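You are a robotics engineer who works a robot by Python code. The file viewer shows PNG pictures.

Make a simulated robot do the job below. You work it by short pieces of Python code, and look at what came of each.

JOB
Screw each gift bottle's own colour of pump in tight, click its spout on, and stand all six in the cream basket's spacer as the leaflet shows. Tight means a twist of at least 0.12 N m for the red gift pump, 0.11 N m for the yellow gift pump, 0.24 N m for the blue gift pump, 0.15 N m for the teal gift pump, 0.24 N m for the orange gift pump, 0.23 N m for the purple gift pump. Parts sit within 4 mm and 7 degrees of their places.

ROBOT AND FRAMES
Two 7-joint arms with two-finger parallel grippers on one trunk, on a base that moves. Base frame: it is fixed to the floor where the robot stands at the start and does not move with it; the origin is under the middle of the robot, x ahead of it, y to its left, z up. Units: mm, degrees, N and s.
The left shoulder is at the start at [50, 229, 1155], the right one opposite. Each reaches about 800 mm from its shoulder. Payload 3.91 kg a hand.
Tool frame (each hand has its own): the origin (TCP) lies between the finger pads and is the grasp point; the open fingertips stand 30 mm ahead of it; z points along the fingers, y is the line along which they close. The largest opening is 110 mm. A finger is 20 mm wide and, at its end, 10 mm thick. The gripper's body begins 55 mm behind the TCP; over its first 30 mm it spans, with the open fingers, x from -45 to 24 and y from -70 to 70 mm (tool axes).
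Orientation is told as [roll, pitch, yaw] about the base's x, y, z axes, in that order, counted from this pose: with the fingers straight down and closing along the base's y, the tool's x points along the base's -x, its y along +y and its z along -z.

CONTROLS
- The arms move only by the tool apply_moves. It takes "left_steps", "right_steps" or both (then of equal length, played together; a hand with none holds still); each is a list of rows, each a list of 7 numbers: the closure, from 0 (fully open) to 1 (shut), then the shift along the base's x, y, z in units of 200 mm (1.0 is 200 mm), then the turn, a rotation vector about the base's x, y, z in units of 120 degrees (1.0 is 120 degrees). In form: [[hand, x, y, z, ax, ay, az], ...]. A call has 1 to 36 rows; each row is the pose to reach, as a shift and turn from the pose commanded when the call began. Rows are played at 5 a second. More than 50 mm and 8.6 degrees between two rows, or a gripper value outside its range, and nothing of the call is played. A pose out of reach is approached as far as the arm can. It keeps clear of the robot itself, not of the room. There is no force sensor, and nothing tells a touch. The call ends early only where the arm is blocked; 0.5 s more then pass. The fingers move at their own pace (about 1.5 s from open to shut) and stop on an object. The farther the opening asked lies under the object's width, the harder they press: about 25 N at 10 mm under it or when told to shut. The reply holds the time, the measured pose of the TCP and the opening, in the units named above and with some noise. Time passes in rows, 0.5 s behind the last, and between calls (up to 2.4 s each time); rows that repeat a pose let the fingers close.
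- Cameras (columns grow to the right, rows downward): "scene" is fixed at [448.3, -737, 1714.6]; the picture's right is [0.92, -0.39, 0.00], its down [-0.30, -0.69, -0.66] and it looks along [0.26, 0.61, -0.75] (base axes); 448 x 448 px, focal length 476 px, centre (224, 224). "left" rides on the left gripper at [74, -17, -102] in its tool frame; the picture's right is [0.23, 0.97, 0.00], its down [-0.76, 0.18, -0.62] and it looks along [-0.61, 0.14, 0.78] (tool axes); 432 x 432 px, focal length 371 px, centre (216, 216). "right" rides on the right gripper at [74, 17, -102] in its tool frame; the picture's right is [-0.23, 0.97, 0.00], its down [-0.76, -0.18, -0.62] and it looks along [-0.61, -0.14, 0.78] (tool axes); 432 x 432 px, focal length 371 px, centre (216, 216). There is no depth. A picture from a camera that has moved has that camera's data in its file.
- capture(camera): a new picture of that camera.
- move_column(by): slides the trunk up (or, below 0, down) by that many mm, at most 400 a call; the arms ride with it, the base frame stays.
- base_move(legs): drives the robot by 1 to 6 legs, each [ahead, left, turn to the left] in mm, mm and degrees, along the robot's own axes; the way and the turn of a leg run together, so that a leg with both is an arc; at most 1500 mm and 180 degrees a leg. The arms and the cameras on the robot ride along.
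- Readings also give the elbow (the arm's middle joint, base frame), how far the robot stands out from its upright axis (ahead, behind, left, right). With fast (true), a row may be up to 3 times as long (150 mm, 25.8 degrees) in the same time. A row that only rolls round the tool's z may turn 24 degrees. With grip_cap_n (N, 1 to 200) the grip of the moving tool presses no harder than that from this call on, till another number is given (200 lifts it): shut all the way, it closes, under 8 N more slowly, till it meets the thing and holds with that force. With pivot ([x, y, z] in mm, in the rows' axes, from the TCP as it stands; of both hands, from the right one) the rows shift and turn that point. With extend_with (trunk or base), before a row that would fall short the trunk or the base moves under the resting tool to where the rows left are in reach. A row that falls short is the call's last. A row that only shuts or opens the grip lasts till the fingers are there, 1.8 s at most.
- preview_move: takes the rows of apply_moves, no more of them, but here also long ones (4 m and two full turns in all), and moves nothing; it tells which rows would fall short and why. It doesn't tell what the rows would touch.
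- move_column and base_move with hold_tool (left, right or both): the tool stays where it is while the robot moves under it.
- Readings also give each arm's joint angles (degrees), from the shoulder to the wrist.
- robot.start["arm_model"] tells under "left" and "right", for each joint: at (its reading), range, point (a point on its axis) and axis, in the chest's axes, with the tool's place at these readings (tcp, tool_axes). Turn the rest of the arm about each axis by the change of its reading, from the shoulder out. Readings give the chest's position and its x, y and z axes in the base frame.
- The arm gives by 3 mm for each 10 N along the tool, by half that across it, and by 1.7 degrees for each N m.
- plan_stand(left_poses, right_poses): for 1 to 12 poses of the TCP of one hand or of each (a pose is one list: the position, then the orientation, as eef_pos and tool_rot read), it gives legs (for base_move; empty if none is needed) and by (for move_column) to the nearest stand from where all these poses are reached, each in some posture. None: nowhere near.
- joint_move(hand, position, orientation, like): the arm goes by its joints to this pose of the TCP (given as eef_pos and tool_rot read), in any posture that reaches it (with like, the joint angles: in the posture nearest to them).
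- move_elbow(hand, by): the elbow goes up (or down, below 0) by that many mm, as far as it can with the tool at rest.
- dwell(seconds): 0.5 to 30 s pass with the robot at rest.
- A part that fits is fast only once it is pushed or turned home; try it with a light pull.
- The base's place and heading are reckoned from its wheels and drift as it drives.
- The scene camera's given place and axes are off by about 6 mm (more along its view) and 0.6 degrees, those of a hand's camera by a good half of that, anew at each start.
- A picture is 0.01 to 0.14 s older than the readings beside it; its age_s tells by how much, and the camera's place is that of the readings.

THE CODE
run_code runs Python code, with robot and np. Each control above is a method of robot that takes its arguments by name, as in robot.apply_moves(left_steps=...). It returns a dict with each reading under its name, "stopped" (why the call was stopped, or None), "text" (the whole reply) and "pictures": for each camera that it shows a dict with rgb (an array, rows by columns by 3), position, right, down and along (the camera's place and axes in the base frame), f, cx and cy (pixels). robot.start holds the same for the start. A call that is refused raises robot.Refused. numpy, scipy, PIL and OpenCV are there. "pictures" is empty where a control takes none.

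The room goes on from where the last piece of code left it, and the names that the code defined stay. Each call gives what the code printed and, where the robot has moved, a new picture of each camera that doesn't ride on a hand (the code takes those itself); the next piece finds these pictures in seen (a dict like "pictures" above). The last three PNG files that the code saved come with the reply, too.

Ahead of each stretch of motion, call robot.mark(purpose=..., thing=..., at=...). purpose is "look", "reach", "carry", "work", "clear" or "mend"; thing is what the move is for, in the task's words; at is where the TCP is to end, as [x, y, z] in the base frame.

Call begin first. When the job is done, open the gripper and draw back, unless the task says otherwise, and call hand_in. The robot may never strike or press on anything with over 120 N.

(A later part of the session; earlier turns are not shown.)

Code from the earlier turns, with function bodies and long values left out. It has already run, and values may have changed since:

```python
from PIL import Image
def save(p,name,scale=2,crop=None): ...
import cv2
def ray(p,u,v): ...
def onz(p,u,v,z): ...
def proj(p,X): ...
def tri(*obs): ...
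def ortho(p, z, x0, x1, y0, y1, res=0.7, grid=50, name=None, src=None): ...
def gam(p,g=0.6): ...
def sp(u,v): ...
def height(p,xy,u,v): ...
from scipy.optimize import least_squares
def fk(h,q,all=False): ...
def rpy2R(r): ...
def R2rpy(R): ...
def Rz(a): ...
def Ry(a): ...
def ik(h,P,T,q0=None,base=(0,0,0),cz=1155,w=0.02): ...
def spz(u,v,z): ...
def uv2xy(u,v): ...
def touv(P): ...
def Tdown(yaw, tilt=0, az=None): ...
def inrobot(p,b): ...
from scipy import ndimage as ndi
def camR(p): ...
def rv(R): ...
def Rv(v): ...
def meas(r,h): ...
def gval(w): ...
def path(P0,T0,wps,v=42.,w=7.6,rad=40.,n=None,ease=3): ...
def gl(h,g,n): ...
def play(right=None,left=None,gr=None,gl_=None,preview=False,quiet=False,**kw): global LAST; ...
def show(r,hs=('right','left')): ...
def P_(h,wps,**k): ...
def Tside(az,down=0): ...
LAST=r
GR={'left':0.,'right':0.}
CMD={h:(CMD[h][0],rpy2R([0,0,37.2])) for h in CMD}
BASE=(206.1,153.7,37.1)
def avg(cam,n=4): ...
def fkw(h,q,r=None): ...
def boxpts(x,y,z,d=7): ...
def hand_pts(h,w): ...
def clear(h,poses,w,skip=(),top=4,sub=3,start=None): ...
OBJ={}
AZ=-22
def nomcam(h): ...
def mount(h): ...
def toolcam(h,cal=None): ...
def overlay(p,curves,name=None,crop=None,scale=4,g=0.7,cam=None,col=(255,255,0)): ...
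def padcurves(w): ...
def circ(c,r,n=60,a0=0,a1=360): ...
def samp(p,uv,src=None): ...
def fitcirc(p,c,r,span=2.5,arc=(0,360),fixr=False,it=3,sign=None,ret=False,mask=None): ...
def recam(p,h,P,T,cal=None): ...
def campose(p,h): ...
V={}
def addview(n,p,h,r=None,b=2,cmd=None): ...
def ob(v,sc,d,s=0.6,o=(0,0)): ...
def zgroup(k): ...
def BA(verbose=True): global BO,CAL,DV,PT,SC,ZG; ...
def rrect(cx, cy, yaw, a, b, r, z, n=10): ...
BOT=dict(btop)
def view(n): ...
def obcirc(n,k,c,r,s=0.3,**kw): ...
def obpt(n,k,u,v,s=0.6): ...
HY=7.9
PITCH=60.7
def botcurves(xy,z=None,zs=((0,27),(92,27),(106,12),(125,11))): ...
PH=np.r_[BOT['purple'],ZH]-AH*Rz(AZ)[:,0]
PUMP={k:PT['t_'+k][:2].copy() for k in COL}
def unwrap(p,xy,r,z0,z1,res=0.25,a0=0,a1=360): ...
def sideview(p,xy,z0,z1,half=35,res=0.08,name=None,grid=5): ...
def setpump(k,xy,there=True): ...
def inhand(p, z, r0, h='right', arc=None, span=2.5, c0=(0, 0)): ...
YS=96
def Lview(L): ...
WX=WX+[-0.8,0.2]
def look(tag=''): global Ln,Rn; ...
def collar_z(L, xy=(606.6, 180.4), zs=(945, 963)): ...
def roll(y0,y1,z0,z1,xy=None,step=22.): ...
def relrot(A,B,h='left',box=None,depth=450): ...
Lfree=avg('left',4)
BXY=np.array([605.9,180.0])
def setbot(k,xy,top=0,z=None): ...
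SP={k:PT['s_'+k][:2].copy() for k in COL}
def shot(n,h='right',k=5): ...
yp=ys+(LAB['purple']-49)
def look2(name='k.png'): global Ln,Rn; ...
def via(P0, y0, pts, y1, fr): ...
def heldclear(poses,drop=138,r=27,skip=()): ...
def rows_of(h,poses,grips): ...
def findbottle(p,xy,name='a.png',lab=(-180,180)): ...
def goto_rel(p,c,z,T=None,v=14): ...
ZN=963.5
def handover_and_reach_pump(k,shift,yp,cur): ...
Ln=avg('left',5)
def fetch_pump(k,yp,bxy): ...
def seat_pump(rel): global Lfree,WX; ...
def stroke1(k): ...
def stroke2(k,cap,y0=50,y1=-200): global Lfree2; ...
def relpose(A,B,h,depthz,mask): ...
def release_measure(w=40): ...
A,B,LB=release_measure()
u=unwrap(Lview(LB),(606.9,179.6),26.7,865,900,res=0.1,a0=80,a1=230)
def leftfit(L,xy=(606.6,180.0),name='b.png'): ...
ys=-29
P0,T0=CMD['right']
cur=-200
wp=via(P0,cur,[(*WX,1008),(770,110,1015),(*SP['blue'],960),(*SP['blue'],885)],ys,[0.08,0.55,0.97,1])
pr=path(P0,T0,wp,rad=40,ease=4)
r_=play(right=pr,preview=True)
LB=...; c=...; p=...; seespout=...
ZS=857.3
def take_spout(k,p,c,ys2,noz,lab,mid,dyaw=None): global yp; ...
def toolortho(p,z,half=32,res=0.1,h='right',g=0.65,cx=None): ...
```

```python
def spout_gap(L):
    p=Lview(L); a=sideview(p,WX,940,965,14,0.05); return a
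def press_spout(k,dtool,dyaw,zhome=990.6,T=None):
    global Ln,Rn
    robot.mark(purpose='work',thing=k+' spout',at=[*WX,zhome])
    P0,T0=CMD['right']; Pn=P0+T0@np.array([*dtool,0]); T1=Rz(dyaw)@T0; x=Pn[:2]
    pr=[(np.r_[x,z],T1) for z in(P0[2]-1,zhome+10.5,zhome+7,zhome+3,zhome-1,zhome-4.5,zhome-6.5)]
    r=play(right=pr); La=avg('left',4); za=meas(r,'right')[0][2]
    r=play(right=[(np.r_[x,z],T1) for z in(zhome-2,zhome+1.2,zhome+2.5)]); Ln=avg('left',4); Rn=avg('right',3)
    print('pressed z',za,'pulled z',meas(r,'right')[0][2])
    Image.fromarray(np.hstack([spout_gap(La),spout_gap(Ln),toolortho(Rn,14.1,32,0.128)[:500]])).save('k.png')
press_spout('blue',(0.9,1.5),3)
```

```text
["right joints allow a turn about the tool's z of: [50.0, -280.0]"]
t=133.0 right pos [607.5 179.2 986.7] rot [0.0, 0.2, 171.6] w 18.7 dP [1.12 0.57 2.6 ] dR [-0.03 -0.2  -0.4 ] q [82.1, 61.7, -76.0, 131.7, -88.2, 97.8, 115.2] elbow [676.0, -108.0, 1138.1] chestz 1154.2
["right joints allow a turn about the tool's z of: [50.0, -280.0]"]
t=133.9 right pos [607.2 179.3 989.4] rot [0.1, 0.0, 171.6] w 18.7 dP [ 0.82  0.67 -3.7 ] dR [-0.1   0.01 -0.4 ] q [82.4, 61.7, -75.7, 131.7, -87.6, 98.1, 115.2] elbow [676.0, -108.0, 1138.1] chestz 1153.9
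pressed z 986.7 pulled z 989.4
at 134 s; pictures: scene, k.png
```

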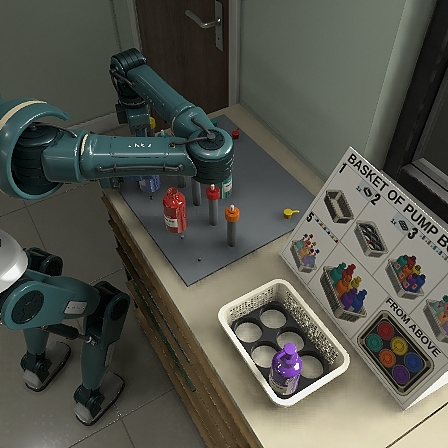

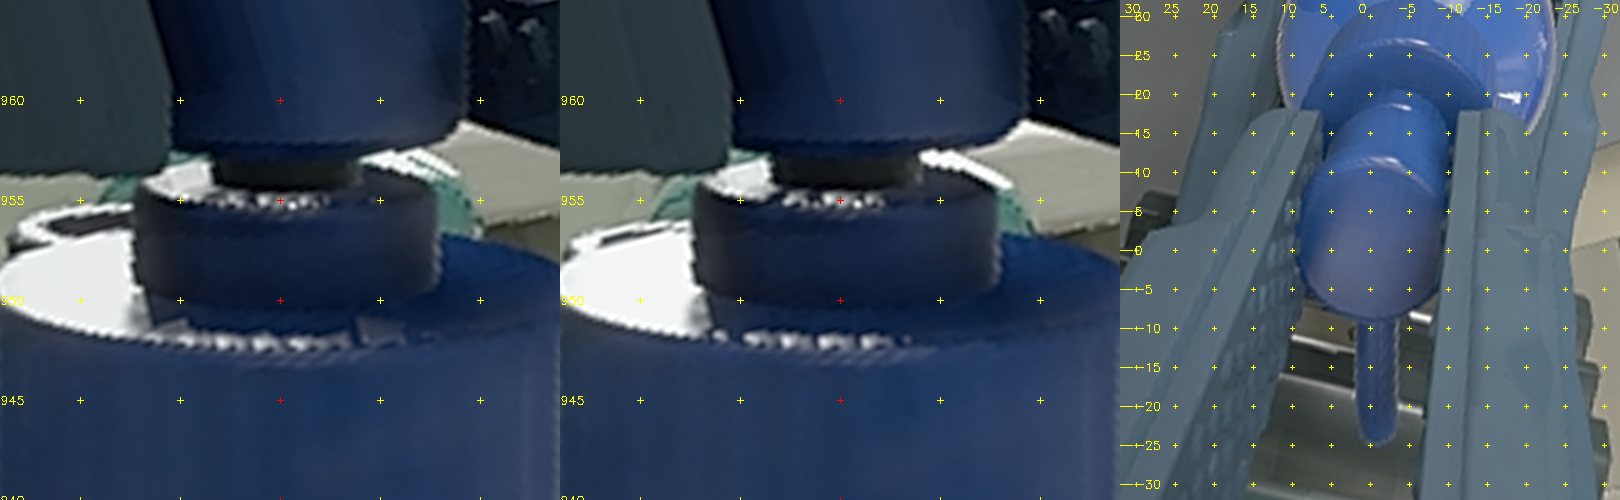

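```python
HC=np.array([702.6,-377.6]); HOLE={k:HC+(Rz(HY)@[a*PITCH/2,b*PITCH,0])[:2] for k,(a,b) in dict(red=(1,1),yellow=(1,0),blue=(1,-1),teal=(-1,1),orange=(-1,0),purple=(-1,-1)).items()}
ZC=962.8; ZK=846
def to_collar(k,yc,zhome=989.8):
    robot.mark(purpose='reach',thing=k+' gift bottle',at=[*WX,ZC])
    P0,T0=CMD['right']; a=(np.r_[P0[:2],zhome],T0)
    pr=[a,a]+path(*a,[(np.r_[WX,ZC],Tdown(yc))],v=14)
    r=play(right=pr,gr=[1,gval(42)],quiet=True)
    p=shot('Rc_'+k); o=inhand(p,-13.5,10.6,span=2.2,c0=(1,.5)); print('spout top in hand',o)
    Image.fromarray(toolortho(p,-13.5,32,0.08)).save('a.png'); return o
def plan_carry(k,yc,yf,mids,zend=997):
    H=HOLE[k]; P0,T0=CMD['right']
    pts=[(*WX,1012),(WX[0]+3,WX[1]-5,mids[0][2])]+mids+[(*H,mids[-1][2]),(*H,zend)]
    fr=[0,0.1]+list(np.linspace(0.1,1,len(mids)+2)[1:])+[1]
    pr=path(P0,T0,via(P0,yc,pts,yf,fr),rad=44,v=40,ease=4); print(len(pr))
    heldclear(pr,skip=('b_'+k,)); clear('right',pr,32,skip=('b_'+k,)); r_=play(right=pr,preview=True); assert 'every row is in reach' in r_['text']
    return pr
def carry(k,pr):
    robot.mark(purpose='carry',thing=k+' gift bottle',at=[*HOLE[k],957])
    r=play(right=[CMD['right']]*2+pr,gr=1.0,left=[CMD['left']],gl_=[1.0,gval(80)]); assert 28<r['right_grip_width']<33
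    return seehole(k)
def seehole(k):
    p=shot('Rh_'+k); P=p['P']; ds=[]; cs=[]
    for j in HOLE:
        if j!=k and j not in DONE:
            try: c,rr,m=fitcirc(p,[*HOLE[j],ZK],28.3,span=2.5)
            except Exception: continue
            print(j,c[:2]-HOLE[j],round(rr,2),m); cs.append(circ(c,rr))
    a=np.degrees(np.arctan2(*(p['position'][:2]-P[:2])[::-1]))
    c,rr,m=fitcirc(p,[*HOLE[k],ZK],28.3,span=2.5,arc=(a-55,a+55),fixr=True); print('own',c[:2]-HOLE[k],m,'rel',c[:2]-P[:2]); cs.append(circ(c,rr))
    b,rb,mb=fitcirc(p,[*P[:2],P[2]-135],25.8,span=2.0,arc=(a-55,a+55),fixr=True); print('foot rel',b[:2]-P[:2],mb,'P',P); cs.append(circ(b,rb,a0=a-70,a1=a+70))
    overlay(p,cs,'r.png',(60,0,380,260),4,0.8); return p,c[:2]-b[:2]
DONE=['purple']
to_collar('blue',-188)
pr=plan_carry('blue',-188,-173,[(660,-40,1110),(715,-280,1090)])
```

```text
spout top in hand (array([2.13, 2.42]), 10.28, 48)
25
load clear: [('b_purple', (7.6, 21)), ('basket', (16.9, 22)), ('b_red', (22.0, 9)), ('p_orange', (28.0, 12))]
right clear: [('p_teal', (41.0, 'finger', 0)), ('b_purple', (41.2, 'finger', 24)), ('p_purple', (66.2, 'finger', 0)), ('basket', (84.1, 'finger', 24))]
every row is in reach
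at 136 s; pictures: scene, a.png
```

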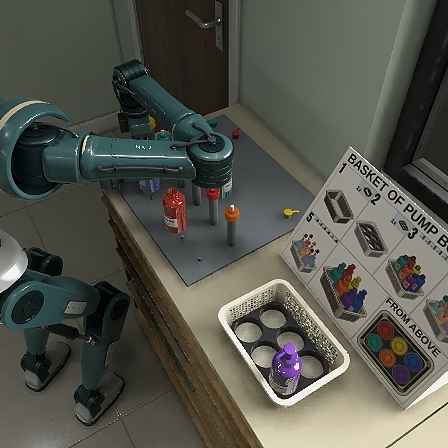

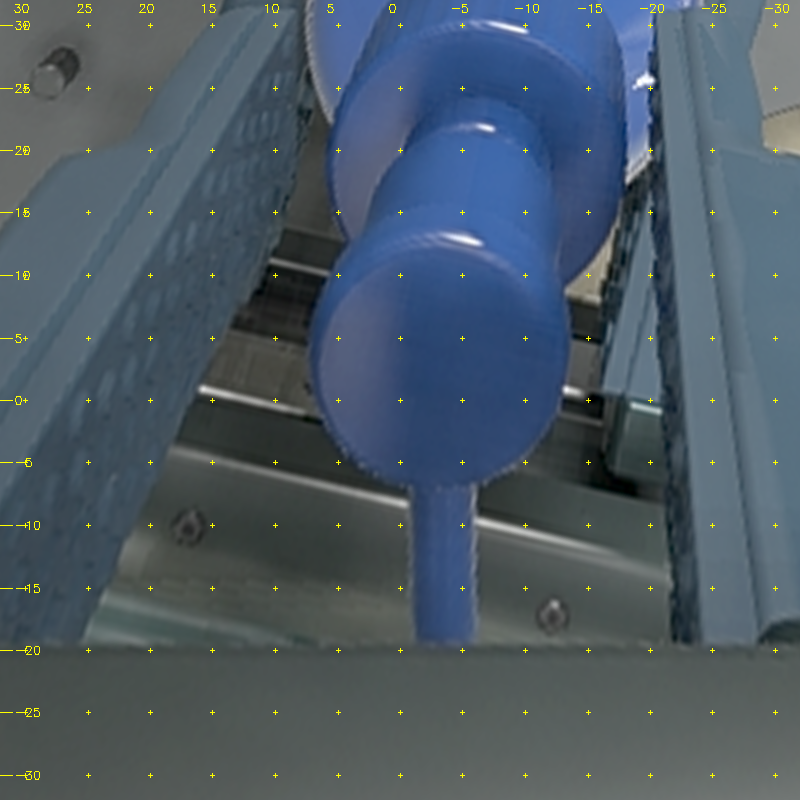

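```python
def recentre_and_carry(k,dtool,yc,yf,mids):
    global WX
    P0,T0=CMD['right']; Pn=P0+T0@np.array([*dtool,0]); WX=Pn[:2].copy(); keep=CMD['right']; CMD['right']=(Pn,T0)
    try: pr=plan_carry(k,yc,yf,mids)
    finally: CMD['right']=keep
    robot.mark(purpose='carry',thing=k+' gift bottle',at=[*HOLE[k],957])
    g0=GR['right']; pre=[(Pn,T0)]*(3 if np.linalg.norm(dtool)>0.5 else 2); n=len(pre)-2
    r=play(right=pre+pr,gr=[g0]*n+[1.0],left=[CMD['left']],gl_=[1.0]*(n+1)+[gval(80)]); assert 28<r['right_grip_width']<33
    return seehole(k)
p,d=recentre_and_carry('blue',(1.5,2.3),-188,-173,[(660,-40,1110),(715,-280,1090)]); print(d)
```

```text
24
load clear: [('b_purple', (7.6, 20)), ('basket', (16.9, 21)), ('b_red', (21.9, 9)), ('p_orange', (28.0, 11))]
right clear: [('p_teal', (41.1, 'finger', 0)), ('b_purple', (41.2, 'finger', 23)), ('p_purple', (64.9, 'finger', 0)), ('basket', (84.1, 'finger', 23))]
every row is in reach
["left joints allow a turn about the tool's z of: [130.0, -110.0]", "right joints allow a turn about the tool's z of: [200.0, -140.0]"]
t=142.6 right pos [ 743.3 -435.4  996.9] rot [0.0, -0.1, -173.1] w 31.0 dP [ 2.3  -1.85 -0.1 ] dR [-0.01  0.1  -0.1 ] q [70.5, 114.3, -80.8, 52.5, -78.5, 88.1, -31.2] elbow [479.6, -295.2, 1196.6] chestz 1154.2
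t=142.6 left pos [596.5 182.5 896.3] rot [-21.0, 89.7, 137.0] w 79.9 dP [-1.03 -0.75  1.3 ] dR [0.2  0.22 0.  ] q [40.2, 7.6, -95.0, 100.5, -51.5, -36.5, -88.8] elbow [255.1, 500.7, 915.9] chestz 1154.2
red [ 0.57 -2.29] 27.66 78
yellow [-0.03 -1.91] 27.66 62
teal [ 0.62 -0.91] 28.56 63
orange [-0.06 -0.62] 28.35 45
own [-1.37 -1.29] 88 rel [-2.38 -0.73]
foot rel [ 0.82 -0.47] 89 P [ 742.01 -434.11  996.73]
[-3.19 -0.27]
at 143 s; pictures: scene, r.png
```

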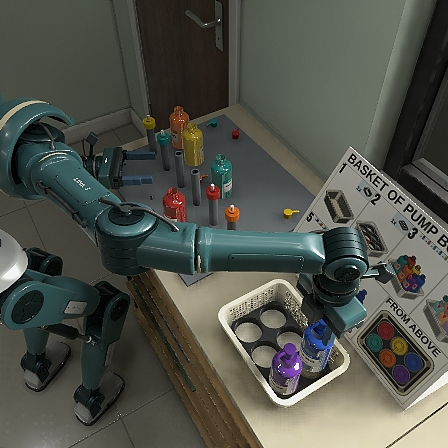

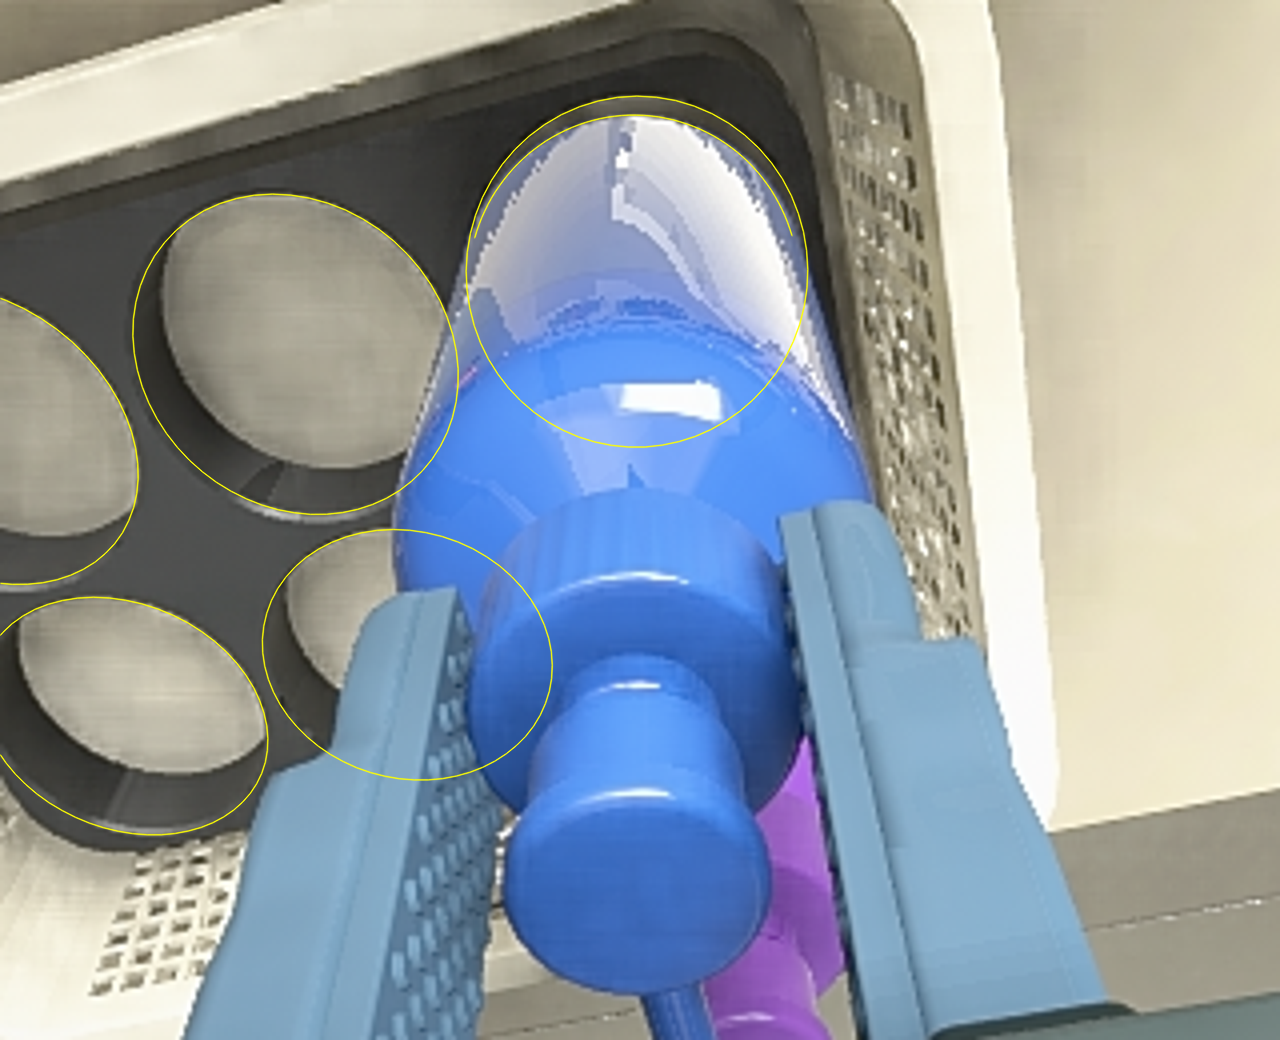

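```python
def lower(k,d,z=957.0):
    P0,T0=CMD['right']; x=P0[:2]+np.array(d)
    pr=[(np.r_[x,P0[2]-2],T0)]+path(np.r_[x,P0[2]-2],T0,[(np.r_[x,z],T0)],v=10)
    r=play(right=pr); p=shot('Rl_'+k); print('cam z',campose(V['Rl_'+k][0],'right')[0]-CMD['right'][0])
    overlay(p,[circ([*HOLE[j],ZK],28.1) for j in HOLE if j not in DONE],'r.png',(60,0,380,260),3,0.8); return p
p=lower('blue',(-2.4,-0.4))
```

```text
["right joints allow a turn about the tool's z of: [200.0, -140.0]"]
t=144.4 right pos [ 739.3 -432.7  956.8] rot [0.0, -0.1, -173.1] w 31.0 dP [ 0.7   1.25 -0.2 ] dR [-0.01  0.1  -0.1 ] q [75.5, 114.5, -90.4, 54.5, -77.2, 82.6, -30.6] elbow [472.9, -293.9, 1182.9] chestz 1154.3
cam z [0.23 0.19 0.96]
at 144 s; pictures: scene, r.png
```

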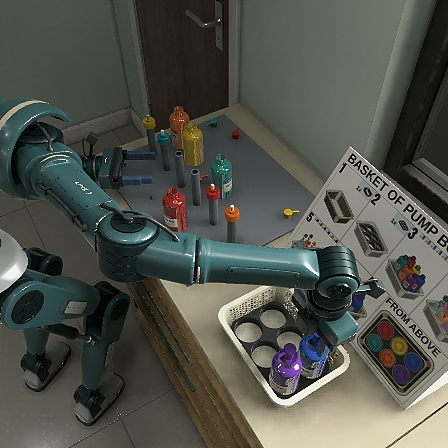

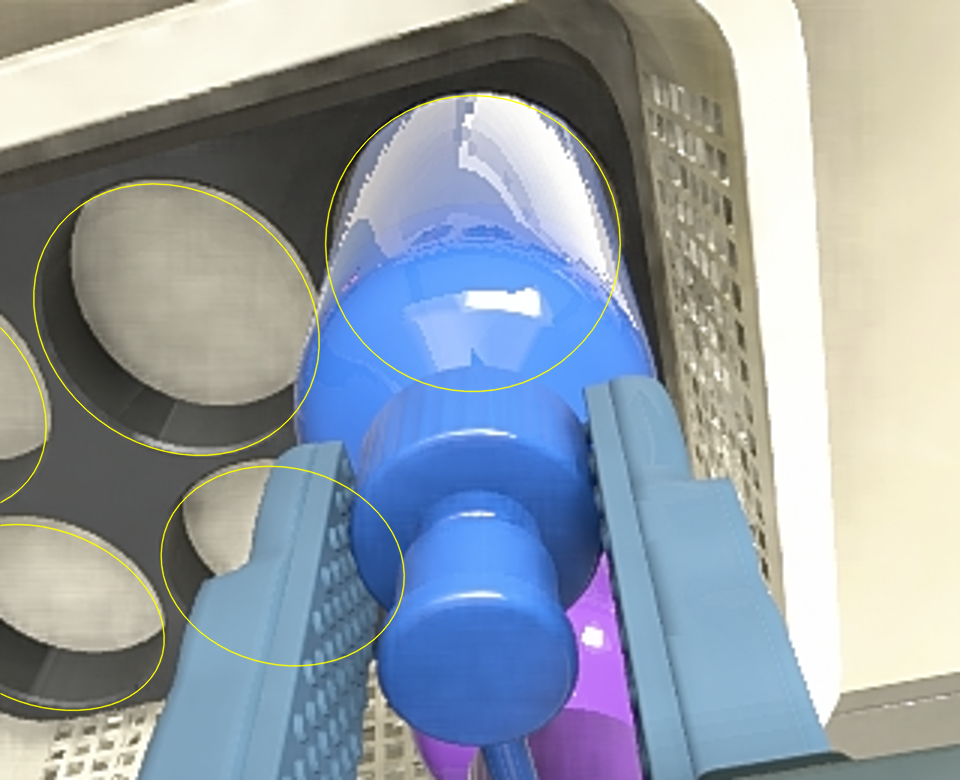

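```python
ZK=843.5
def release_and_reach(k,cur,nxt,yb,mids,fr=None):
    P0,T0=CMD['right']; Pd=P0+[0,0,-0.6]; setbot(k,P0[:2],2); DONE.append(k)
    pts=[(*Pd[:2],1000),(Pd[0]-2,Pd[1]+5,1040)]+mids+[(*BOT[nxt],1025),(*BOT[nxt],992)]
    fr=fr or [0,0.08]+list(np.linspace(0.08,0.95,len(mids)+2)[1:])+[1]
    pr=path(Pd,T0,via(Pd,cur,pts,yb,fr),rad=30,ease=4); print(len(pr)); clear('right',pr[3:]+[(np.r_[BOT[nxt],ZN],Tdown(yb))],42,skip=('b_'+nxt,))
    r_=play(right=pr,preview=True); assert 'every row is in reach' in r_['text']
    robot.mark(purpose='clear',thing=k+' gift bottle',at=[*Pd[:2],1040])
    r=play(right=[(Pd,T0)]*3,gr=[1,gval(42)],quiet=True); q=shot('Ro_'+k)
    print('spout top before/after letting go',inhand(view('Rl_'+k),-13.5,10.6,span=2.2,c0=(1.5,.5)),inhand(q,-13.5,10.6,span=2.5,c0=(1.5,.5)))
    robot.mark(purpose='reach',thing=nxt+' gift bottle',at=[*BOT[nxt],ZN])
    r=play(right=pr); p=shot('Rb_'+nxt); c=findbottle(p,BOT[nxt]); print('rel',c-p['P'][:2]); return p,c
print(fitcirc(view('R23'),[*BOT['red'],947.5],11.2,span=2.5)); BOT['red']=np.array([627.5,17.0]); setbot('red',BOT['red'])
p,c=release_and_reach('blue',-173,'red',-40,[(675,-180,1045)])
```

```text
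(array([627.33,  16.44, 947.5 ]), np.float64(11.222980734162684), 77)
22
right clear: [('b_blue', (31.3, 'finger', 0)), ('p_blue', (47.9, 'finger', 19)), ('b_purple', (51.1, 'finger', 0)), ('p_red', (58.2, 'finger', 19))]
every row is in reach
spout top before/after letting go (array([3.02, 0.71]), 10.92, 65) (array([1.61, 0.55]), 10.56, 69)
["right joints allow a turn about the tool's z of: [230.0, -100.0]"]
t=150.1 right pos [627.8  18.  992.5] rot [-0.1, -0.3, -40.2] w 42.0 dP [0.3 1.  0.5] dR [-0.27 -0.17 -0.2 ] q [69.7, 101.7, -65.1, 140.3, -83.7, 90.2, -63.2] elbow [539.1, -267.5, 1174.6] chestz 1154.5
neck [626.89  18.12 947.5 ] 11.27 73
rel [-0.18 -0.26]
at 150 s; pictures: scene, a.png
```

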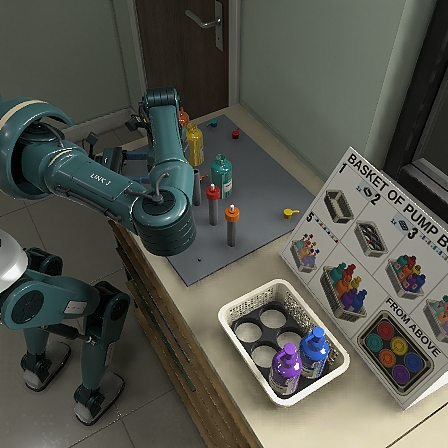

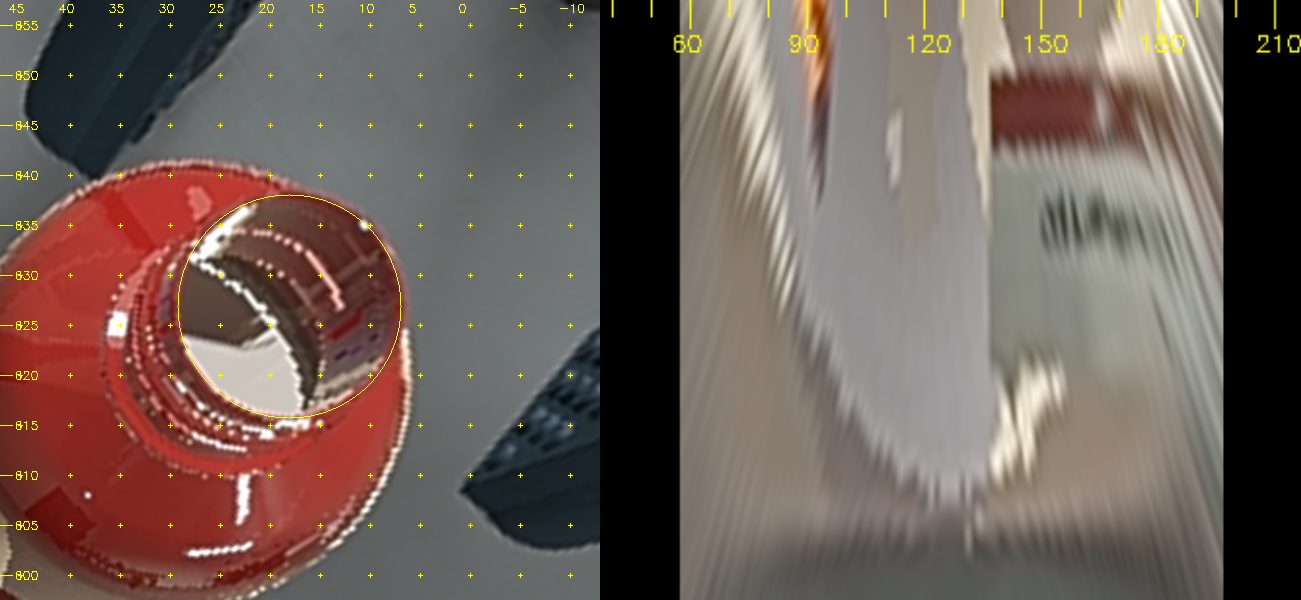

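```python
OBJ['lefthand']=[(*(PH[:2]+Rz(AZ)[:2,0]*a+Rz(AZ)[:2,1]*s*(46 if a>5 else 49)),6 if a>5 else 9,883,907) for s in(1,-1) for a in np.arange(-55,30,5)]
def bring_bottle(k,p,c,yb,yw,mids,zl):
    pr=goto_rel(p,c,ZN); r=play(right=pr+[pr[-1]],gr=[GR['right']]*len(pr)+[1.0],grip_cap_n=25,quiet=True)
    assert 20<r['right_grip_width']<27
    q=shot('Rg_'+k); o=inhand(q,ZN-947.5,11.3,span=2); print('neck in hand',o,r['right_grip_width'])
    P0,T0=CMD['right']; G=GW-Tdown(yw)[:2,0]*(o[0][0]+0.3)
    pts=[(*P0[:2],990),(*P0[:2],zl)]+mids+[(*G,zl),(*G,1020),(*G,ZN-0.6)]
    fr=[0.02,0.2]+list(np.linspace(0.2,0.85,len(mids)+2)[1:])+[1,1]
    pr=path(P0,T0,via(P0,yb,pts,yw,fr),rad=36,v=40,ease=4); print(len(pr)); heldclear(pr[1:],skip=('b_'+k,)); clear('right',pr,24,skip=('b_'+k,))
    r_=play(right=pr,preview=True); assert 'every row is in reach' in r_['text']
    robot.mark(purpose='carry',thing=k+' gift bottle',at=[*G,ZN])
    r=play(right=pr); q=shot('Rw_'+k); print('neck in hand',inhand(q,ZN-947.5,11.3,span=2))
    L=avg('left',5); pl=Lview(L); a=sideview(pl,BXY,875,955,35,0.1); u=unwrap(pl,BXY,26.7,865,900,res=0.1,a0=80,a1=230); u=cv2.resize(u,None,fx=2.3,fy=800/350)
    Image.fromarray(np.hstack([a[:800],u[:800]])).save('a.png')
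GW=np.array([605.6,179.2])
bring_bottle('red',p,c,-40,-10,[],1066)
```

```text
neck in hand (array([ 1.59, -0.02]), 11.46, 81) 23.7
12
load clear: [('lefthand', (10.5, 6)), ('p_purple', (37.6, 5)), ('p_teal', (37.7, 10)), ('p_blue', (41.8, 3))]
right clear: [('lefthand', (30.5, 'finger', 11)), ('p_teal', (40.8, 'finger', 11)), ('p_red', (59.9, 'finger', 0)), ('p_blue', (60.1, 'finger', 0))]
every row is in reach
["right joints allow a turn about the tool's z of: [230.0, -100.0]"]
t=154.8 right pos [605.9 178.8 962.5] rot [0.0, -0.1, -10.0] w 23.6 dP [-1.56 -0.07 -0.4 ] dR [-0.02 -0.1   0.  ] q [76.2, 61.7, -75.0, 132.1, -93.2, 96.4, -63.5] elbow [670.4, -113.7, 1119.1] chestz 1154.2
neck in hand (array([ 1.24, -0.01]), 11.41, 76)
at 155 s; pictures: scene, a.png
```

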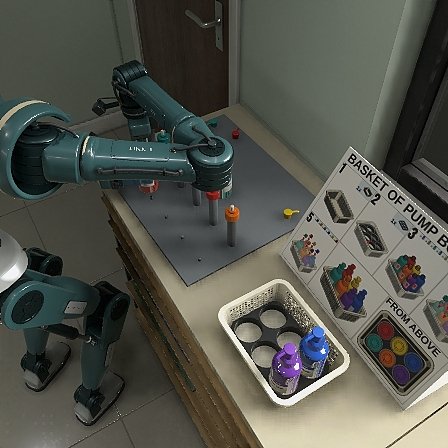

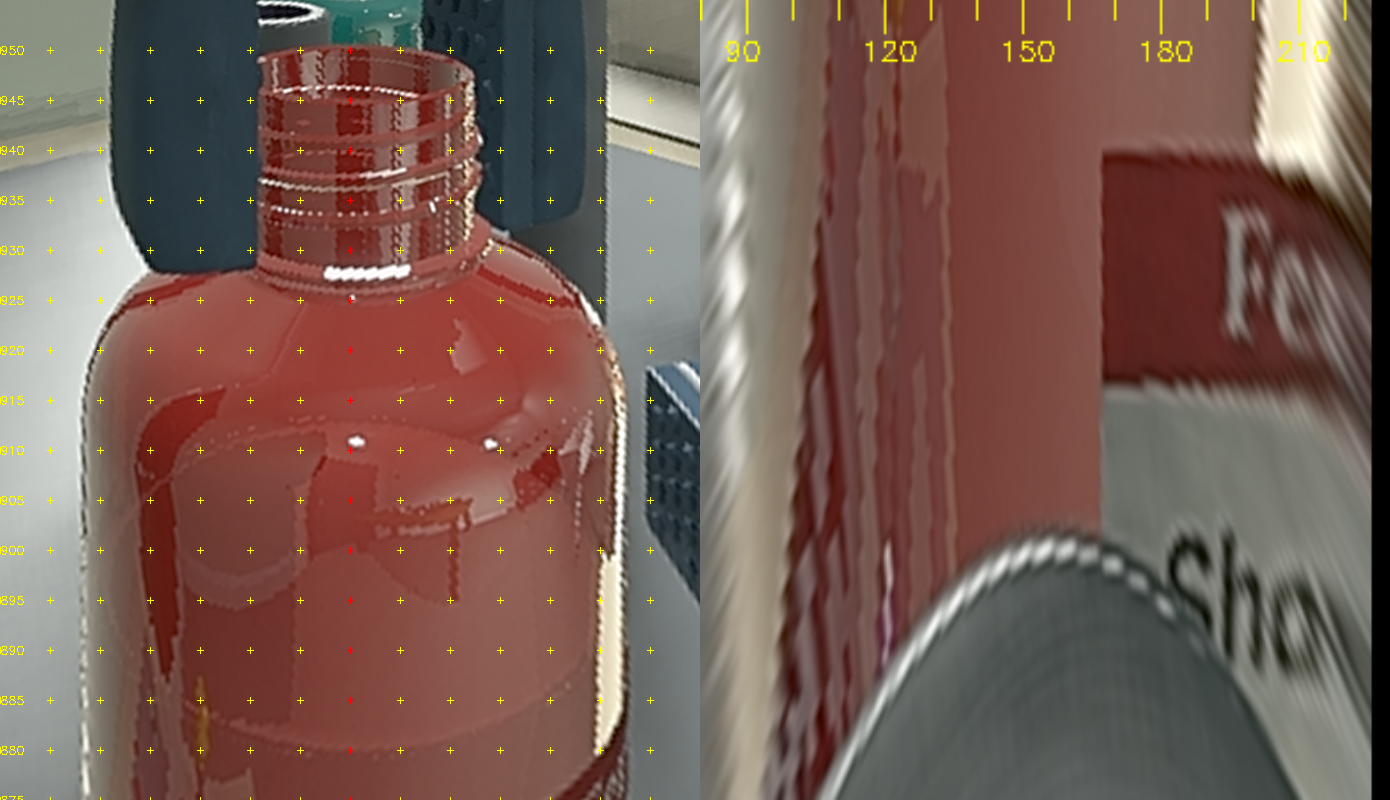

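```python
o=handover_and_reach_pump('red',0.5*Rz(60)[:,0],35,-10)
```

```text
right clear: [('p_orange', (24.8, 'finger', 10)), ('p_blue', (35.1, 'finger', 10)), ('p_teal', (45.2, 'finger', 0)), ('p_purple', (57.6, 'finger', 3))]
["left joints allow a turn about the tool's z of: [130.0, -110.0]", "right joints allow a turn about the tool's z of: [320.0, -10.0]"]
t=159.1 right pos [715.8  -7.4 953.5] rot [0.1, 0.1, 35.2] w 45.7 dP [0.05 1.03 0.5 ] dR [0.02 0.14 0.2 ] q [68.8, 98.3, -73.0, 121.8, -89.5, 85.1, -154.1] elbow [552.8, -260.6, 1169.5] chestz 1154.2
t=159.1 left pos [596.2 182.5 896.2] rot [-12.9, 89.7, 144.9] w 52.6 dP [-1.33 -0.75  1.2 ] dR [ 0.17  0.25 -0.2 ] q [40.1, 7.6, -95.0, 100.5, -51.6, -36.5, -88.8] elbow [253.7, 503.8, 914.8] chestz 1154.2
collar in hand (array([ 2.75, -0.52]), 15.54, 66) (array([ 2.63, -1.  ]), 3.47, 73)
at 159 s; pictures: scene, r.png
```

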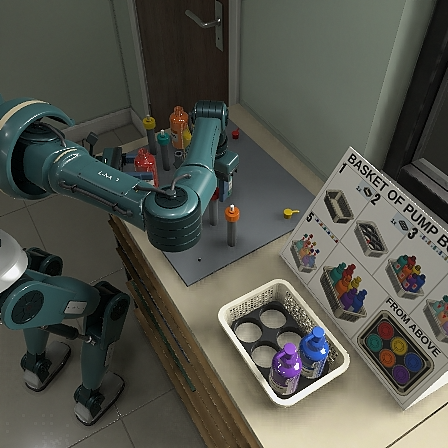

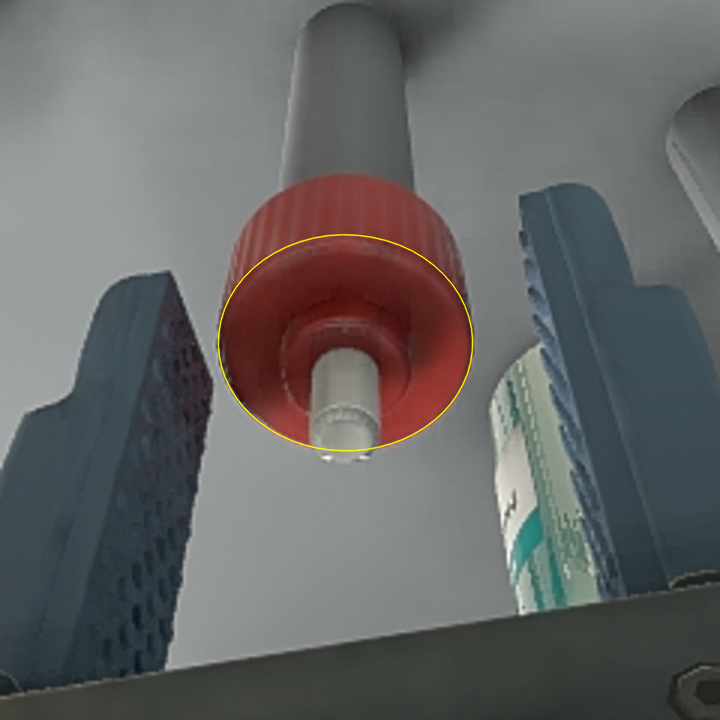

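```python
def fetch_pump(k,o,bxy):
    P0,T0=CMD['right']; d=np.array(o)-[0.65,0.3]; big=np.linalg.norm(d)>0.7
    Pn=P0+T0@np.r_[d,0]*big
    robot.mark(purpose='carry',thing=k+' gift pump',at=[*bxy,966])
    pr=path(Pn,T0,[(Pn+[0,0,137],T0),((*bxy,1088),Tdown(YS))],v=38,rad=24); clear('right',pr[2:],32,skip=('p_'+k,'b_'+k))
    pre=[(Pn,T0)]*(2 if big else 1)
    r=play(right=pre+pr,gr=[GR['right']]*(len(pre)-1)+[1.0],grip_cap_n=15); assert 28<r['right_grip_width']<33
    setpump(k,PUMP[k],False)
    p=shot('Rn_'+k); o=inhand(p,13.5,15.6,arc=(-70,250)); print('collar in hand',o)
    a=np.degrees(np.arctan2(*(np.array(bxy)-p['position'][:2])[::-1]))
    c1,r1,m1=fitcirc(p,[*bxy,917],26.7,span=2.5,arc=(a-100,a+100)); c2,r2,m2=fitcirc(p,[*(c1[:2]+[-.2,-.5]),947.5],10.8,span=1.2)
    print('shoulder',c1[:2]-p['P'][:2],round(r1,2),m1,'neck',c2[:2]-p['P'][:2],round(r2,2),m2)
    overlay(p,[circ(c1,r1),circ(c2,r2)],'r.png',(150,0,290,230),4,0.7)
    return c1[:2]-p['P'][:2],c2[:2]-p['P'][:2]
rel=fetch_pump('red',(2.6,-0.55),(606.5,179.8))
```

```text
right clear: [('p_orange', (67.6, 'finger', 0)), ('p_blue', (92.2, 'finger', 0)), ('b_teal', (97.6, 'finger', 0)), ('p_teal', (112.0, 'finger', 11))]
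["right joints allow a turn about the tool's z of: [340.0, 0.0]"]
t=163.3 right pos [ 604.8  180.8 1087.1] rot [-0.2, -0.1, 96.0] w 31.2 dP [-1.7  1.  -0.9] dR [ 0.12 -0.19 -0.  ] q [92.3, 57.2, -65.4, 126.3, -72.7, 110.4, -166.4] elbow [681.3, -90.5, 1165.4] chestz 1152.2
collar in hand (array([1.23, 0.51]), 15.41, 64)
shoulder [-1.5   0.13] 26.82 70 neck [-1.52 -0.49] 11.13 70
at 163 s; pictures: scene, r.png
```

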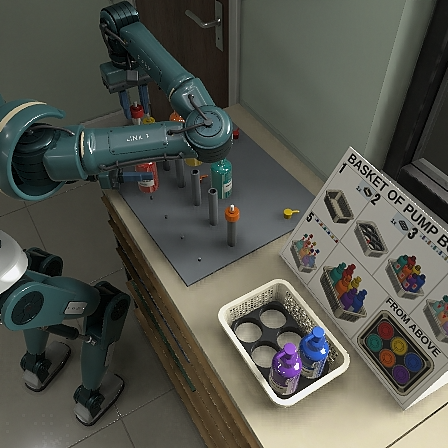

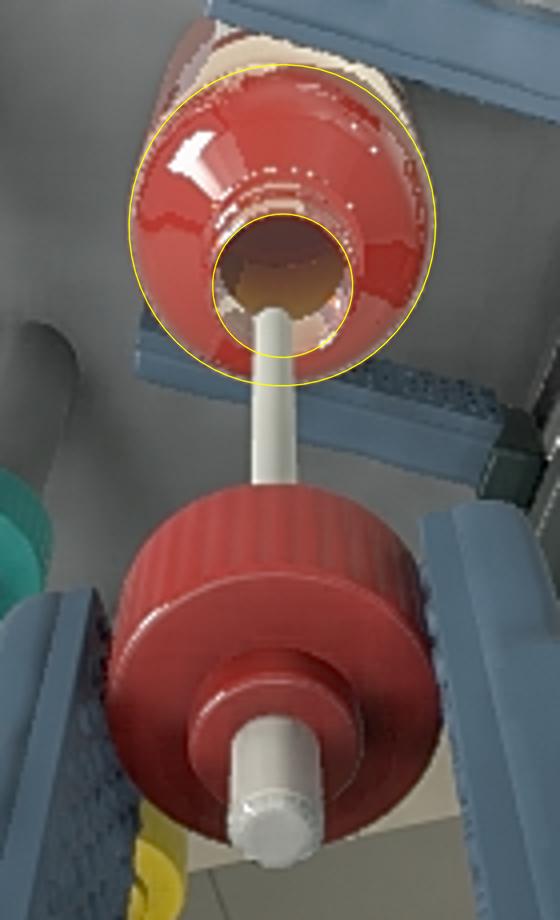

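```python
def pre_seat(k,rel):
    global WX,Lfree
    Lfree=avg('left',4); WX=CMD['right'][0][:2]+rel[0]-np.array([0.4,0.0])
    r=play(right=P_('right',[((*WX,1070),Tdown(YS)),((*WX,982),Tdown(YS))],v=34,rad=10))
    p=shot('Rq_'+k); L=avg('left',4)
    def meas_(p):
        o=inhand(p,13.5,15.6,arc=(-70,250))[0]
        # bottle's side edges at the shoulder, in tool y
        q=dict(p); t=toolcam('right'); y=np.arange(-33,33,0.05); x=np.arange(-6,3,0.5)
        X=np.stack([x[:,None]+0*y[None],y[None]+0*x[:,None],0*x[:,None]+0*y[None]+66.],-1)
        I=samp(p,proj(t,X)).mean(0); g=np.linalg.norm(ndi.gaussian_filter1d(I,5,axis=0,order=1),axis=1)
        a=y[(y<-24)][g[y<-24].argmax()]; b=y[y>24][g[y>24].argmax()]
        return o,a,b
    print('now',meas_(p),'purple was',meas_(view('R13')))
    a=sideview(Lview(L),(606.6,180.4),925,960,25,0.06); b=toolortho(p,66,35,0.12,cx=5); c=toolortho(view('R13'),66,35,0.12,cx=5)
    n=min(len(a),len(b)); Image.fromarray(np.hstack([a[:n],b[:n],c[:n]])).save('a.png')
pre_seat('red',rel); print(WX)
```

```text
["right joints allow a turn about the tool's z of: [340.0, 0.0]"]
t=164.8 right pos [604.7 180.5 981.8] rot [-0.3, 0.0, 95.9] w 31.2 dP [ 0.1   0.57 -0.2 ] dR [ 0.03 -0.3  -0.1 ] q [77.4, 61.0, -72.8, 132.2, -90.6, 98.6, -168.5] elbow [672.0, -108.2, 1129.6] chestz 1156.2
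now (array([0.99, 0.51]), np.float64(-26.85000000000035), np.float64(26.699999999996606)) purple was (array([0.44, 0.3 ]), np.float64(-25.850000000000406), np.float64(27.749999999996547))
[604.6  179.93]
at 165 s; pictures: scene
```

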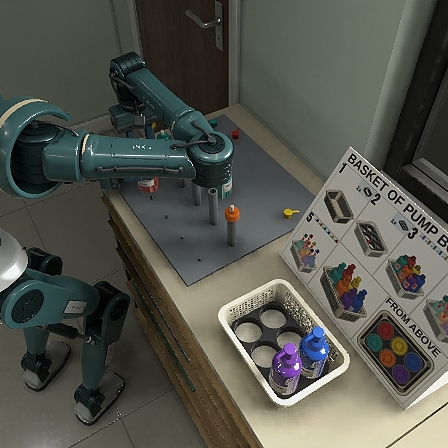

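View /workdir/runs/start0/a.png

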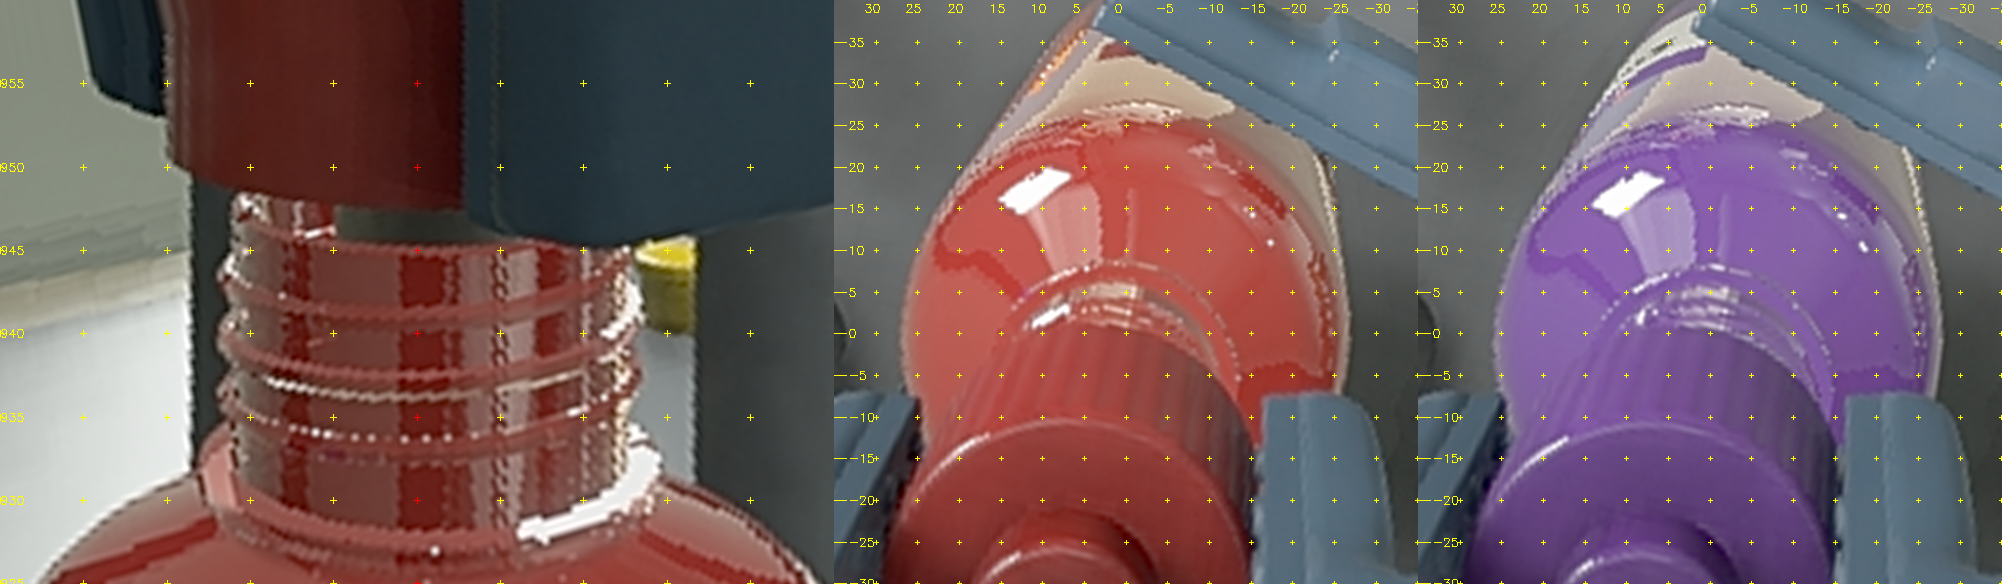

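```python
def seat2(d):
    global WX
    WX=WX+np.array(d); r=play(right=[(np.r_[WX,z],Tdown(YS)) for z in(979,974,970,967.5,966)],quiet=True); look(); z=collar_z(Ln); print('collar',z); return z
z=seat2((0.5,-0.2)); assert 955.5<z<958
d=stroke1('red'); assert d>3.0
stroke2('red',15)
```

```text
cam pose [604.45 180.26 968.95] [-0.13  0.07 95.82] inhand (array([1.04, 0.48]), 15.28, 68) (array([1.81, 0.66]), 4.06, 76)
collar 956.65
stroke 1: collar 956.65 -> 953.25 left yaw (-0.007, 0.026, 66) right lag 0.0
["right joints allow a turn about the tool's z of: [40.0, -300.0]"]
t=177.3 right pos [604.3 180.5 960.8] rot [-0.2, 0.3, 160.6] w 31.5 dP [-0.8   0.77 -0.14] dR [ 0.09 -0.35  0.6 ] q [72.0, 60.7, -70.6, 132.3, -94.4, 98.6, 126.3] elbow [672.0, -107.3, 1110.1] chestz 1154.5
cam pose [604.41 179.53 960.82] [ -0.09   0.4  160.5 ] inhand (array([-1.47, -0.11]), 15.74, 66) (array([-0.87,  0.12]), 4.14, 73)
stroke 2: collar 951.25 left yaw (camera) (-0.466, 0.041, 69) right lag 0.7 left reading -0.7
at 177 s; pictures: scene, k.png
```

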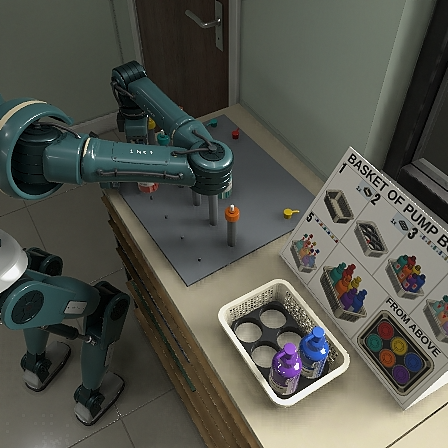

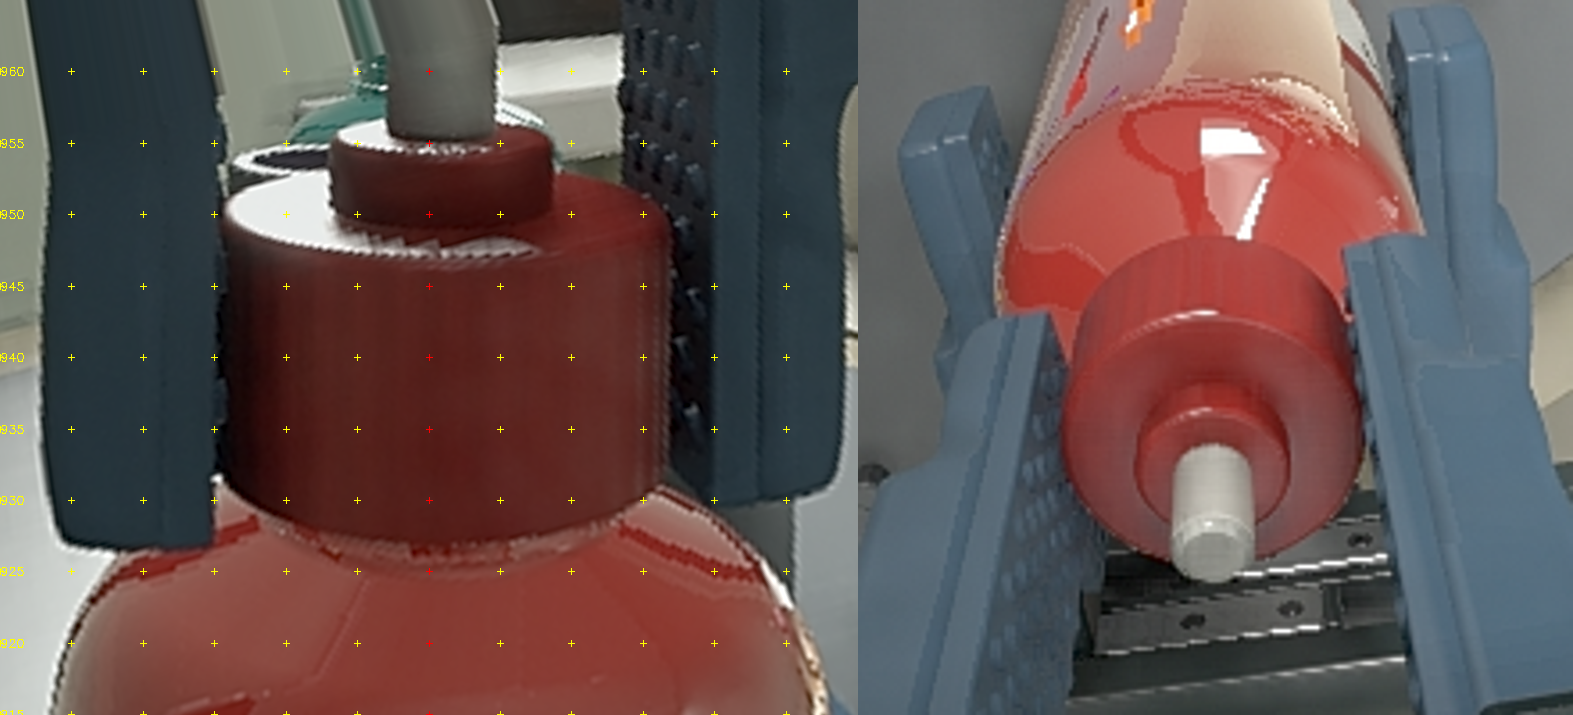

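```python
def plan_spout(k,ys,cur,mids,zl=885):
    P0,T0=CMD['right']; setbot(k,WX,1)
    pts=[(*WX,1008)]+mids+[(*SP[k],960),(*SP[k],zl)]
    fr=[0.08]+list(np.linspace(0.08,0.97,len(mids)+2)[1:])+[1]
    pr=path(P0,T0,via(P0,cur,pts,ys,fr),rad=40,ease=4); print(len(pr)); full=pr+[(np.r_[SP[k],ZS],Tdown(ys))]
    clear('right',full[2:],40,skip=('b_'+k,'s_'+k,'lefthand'),top=5); r_=play(right=full,preview=True); return pr
pr=plan_spout('red',30,-200,[(760,230,1020)])
print(ik('right',np.r_[SP['red'],ZS],Tdown(30),base=BASE), ik('right',np.r_[SP['teal'],ZS],Tdown(20),base=BASE))
ortho(view('R2'),843.2,850,940,240,380,0.15,10,name='a.png');
```

```text
34
right clear: [('table', (4.3, 'finger', 32)), ('b_yellow', (23.7, 'finger', 18)), ('p_teal', (26.3, 'finger', 7)), ('wall', (28.1, 'body', 31)), ('s_teal', (38.3, 'finger', 32))]
every row is in reach
(array([  79.5 ,   26.28,  -90.29,   35.09,  -91.38,   79.45, -163.93]), np.float64(0.04894700444057943)) (array([  80.02,   13.61,  -91.37,   25.84,  -90.9 ,   79.64, -150.46]), np.float64(0.07980603568633032))
at 177 s; pictures: scene, a.png
```

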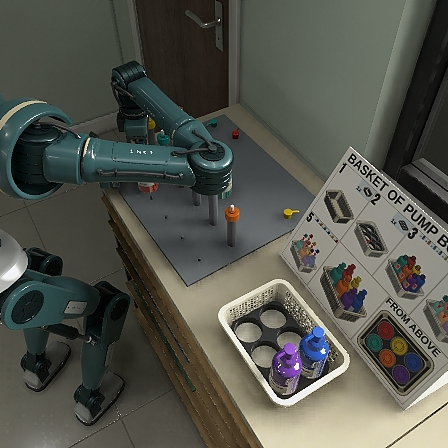

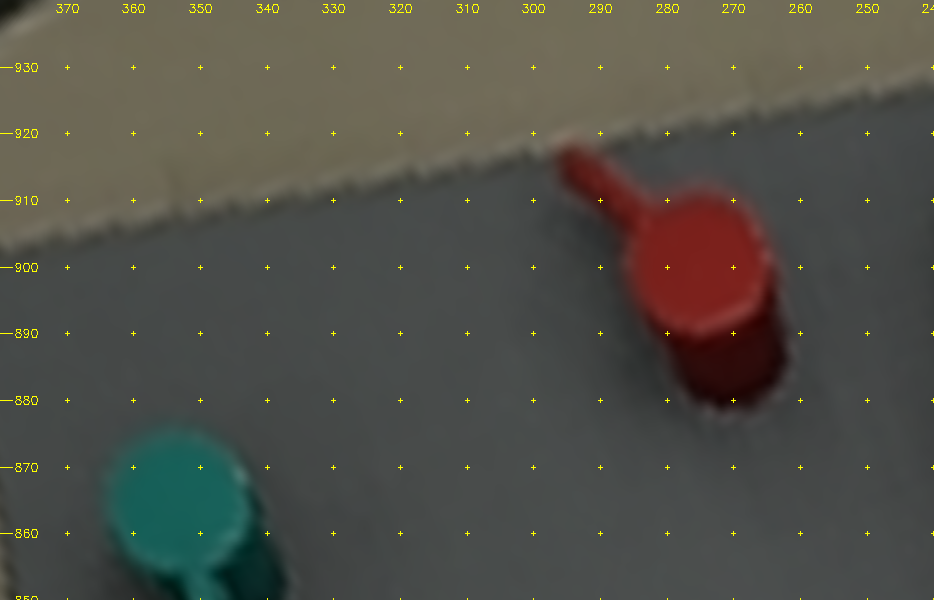

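```python
def go_spout(k,pr):
    global LB
    robot.mark(purpose='reach',thing=k+' spout',at=[*SP[k],ZS])
    A,B,LB=release_measure()
    r=play(right=pr); p,c=seespout(k); LB=avg('left',5); cc=leftfit(LB,xy=WX); return p,c
p,c=go_spout('red',pr)
```

```text
spring-back: right reading 0.5 right camera reading 0.43 q7 0.3 | left reading -0.5 left camera reading -0.56 left picture (-0.54, 0.049, 78) collar 951.25
["right joints allow a turn about the tool's z of: [340.0, -10.0]"]
t=185.2 right pos [900.8 276.1 883.7] rot [0.2, 0.1, 29.7] w 40.4 dP [ 0.83  1.51 -1.3 ] dR [ 0.12  0.19 -0.3 ] q [77.9, 27.1, -77.7, 37.4, -101.8, 85.7, -163.0] elbow [682.5, 68.6, 1102.4] chestz 1156.8
spout [900.24 275.61 843.2 ] 10.71 80 rel [ -0.29   0.34 -40.96]
collar edges -16.35 15.4 centre [605.34 180.13]
at 185 s; pictures: scene, a.png, b.png
```

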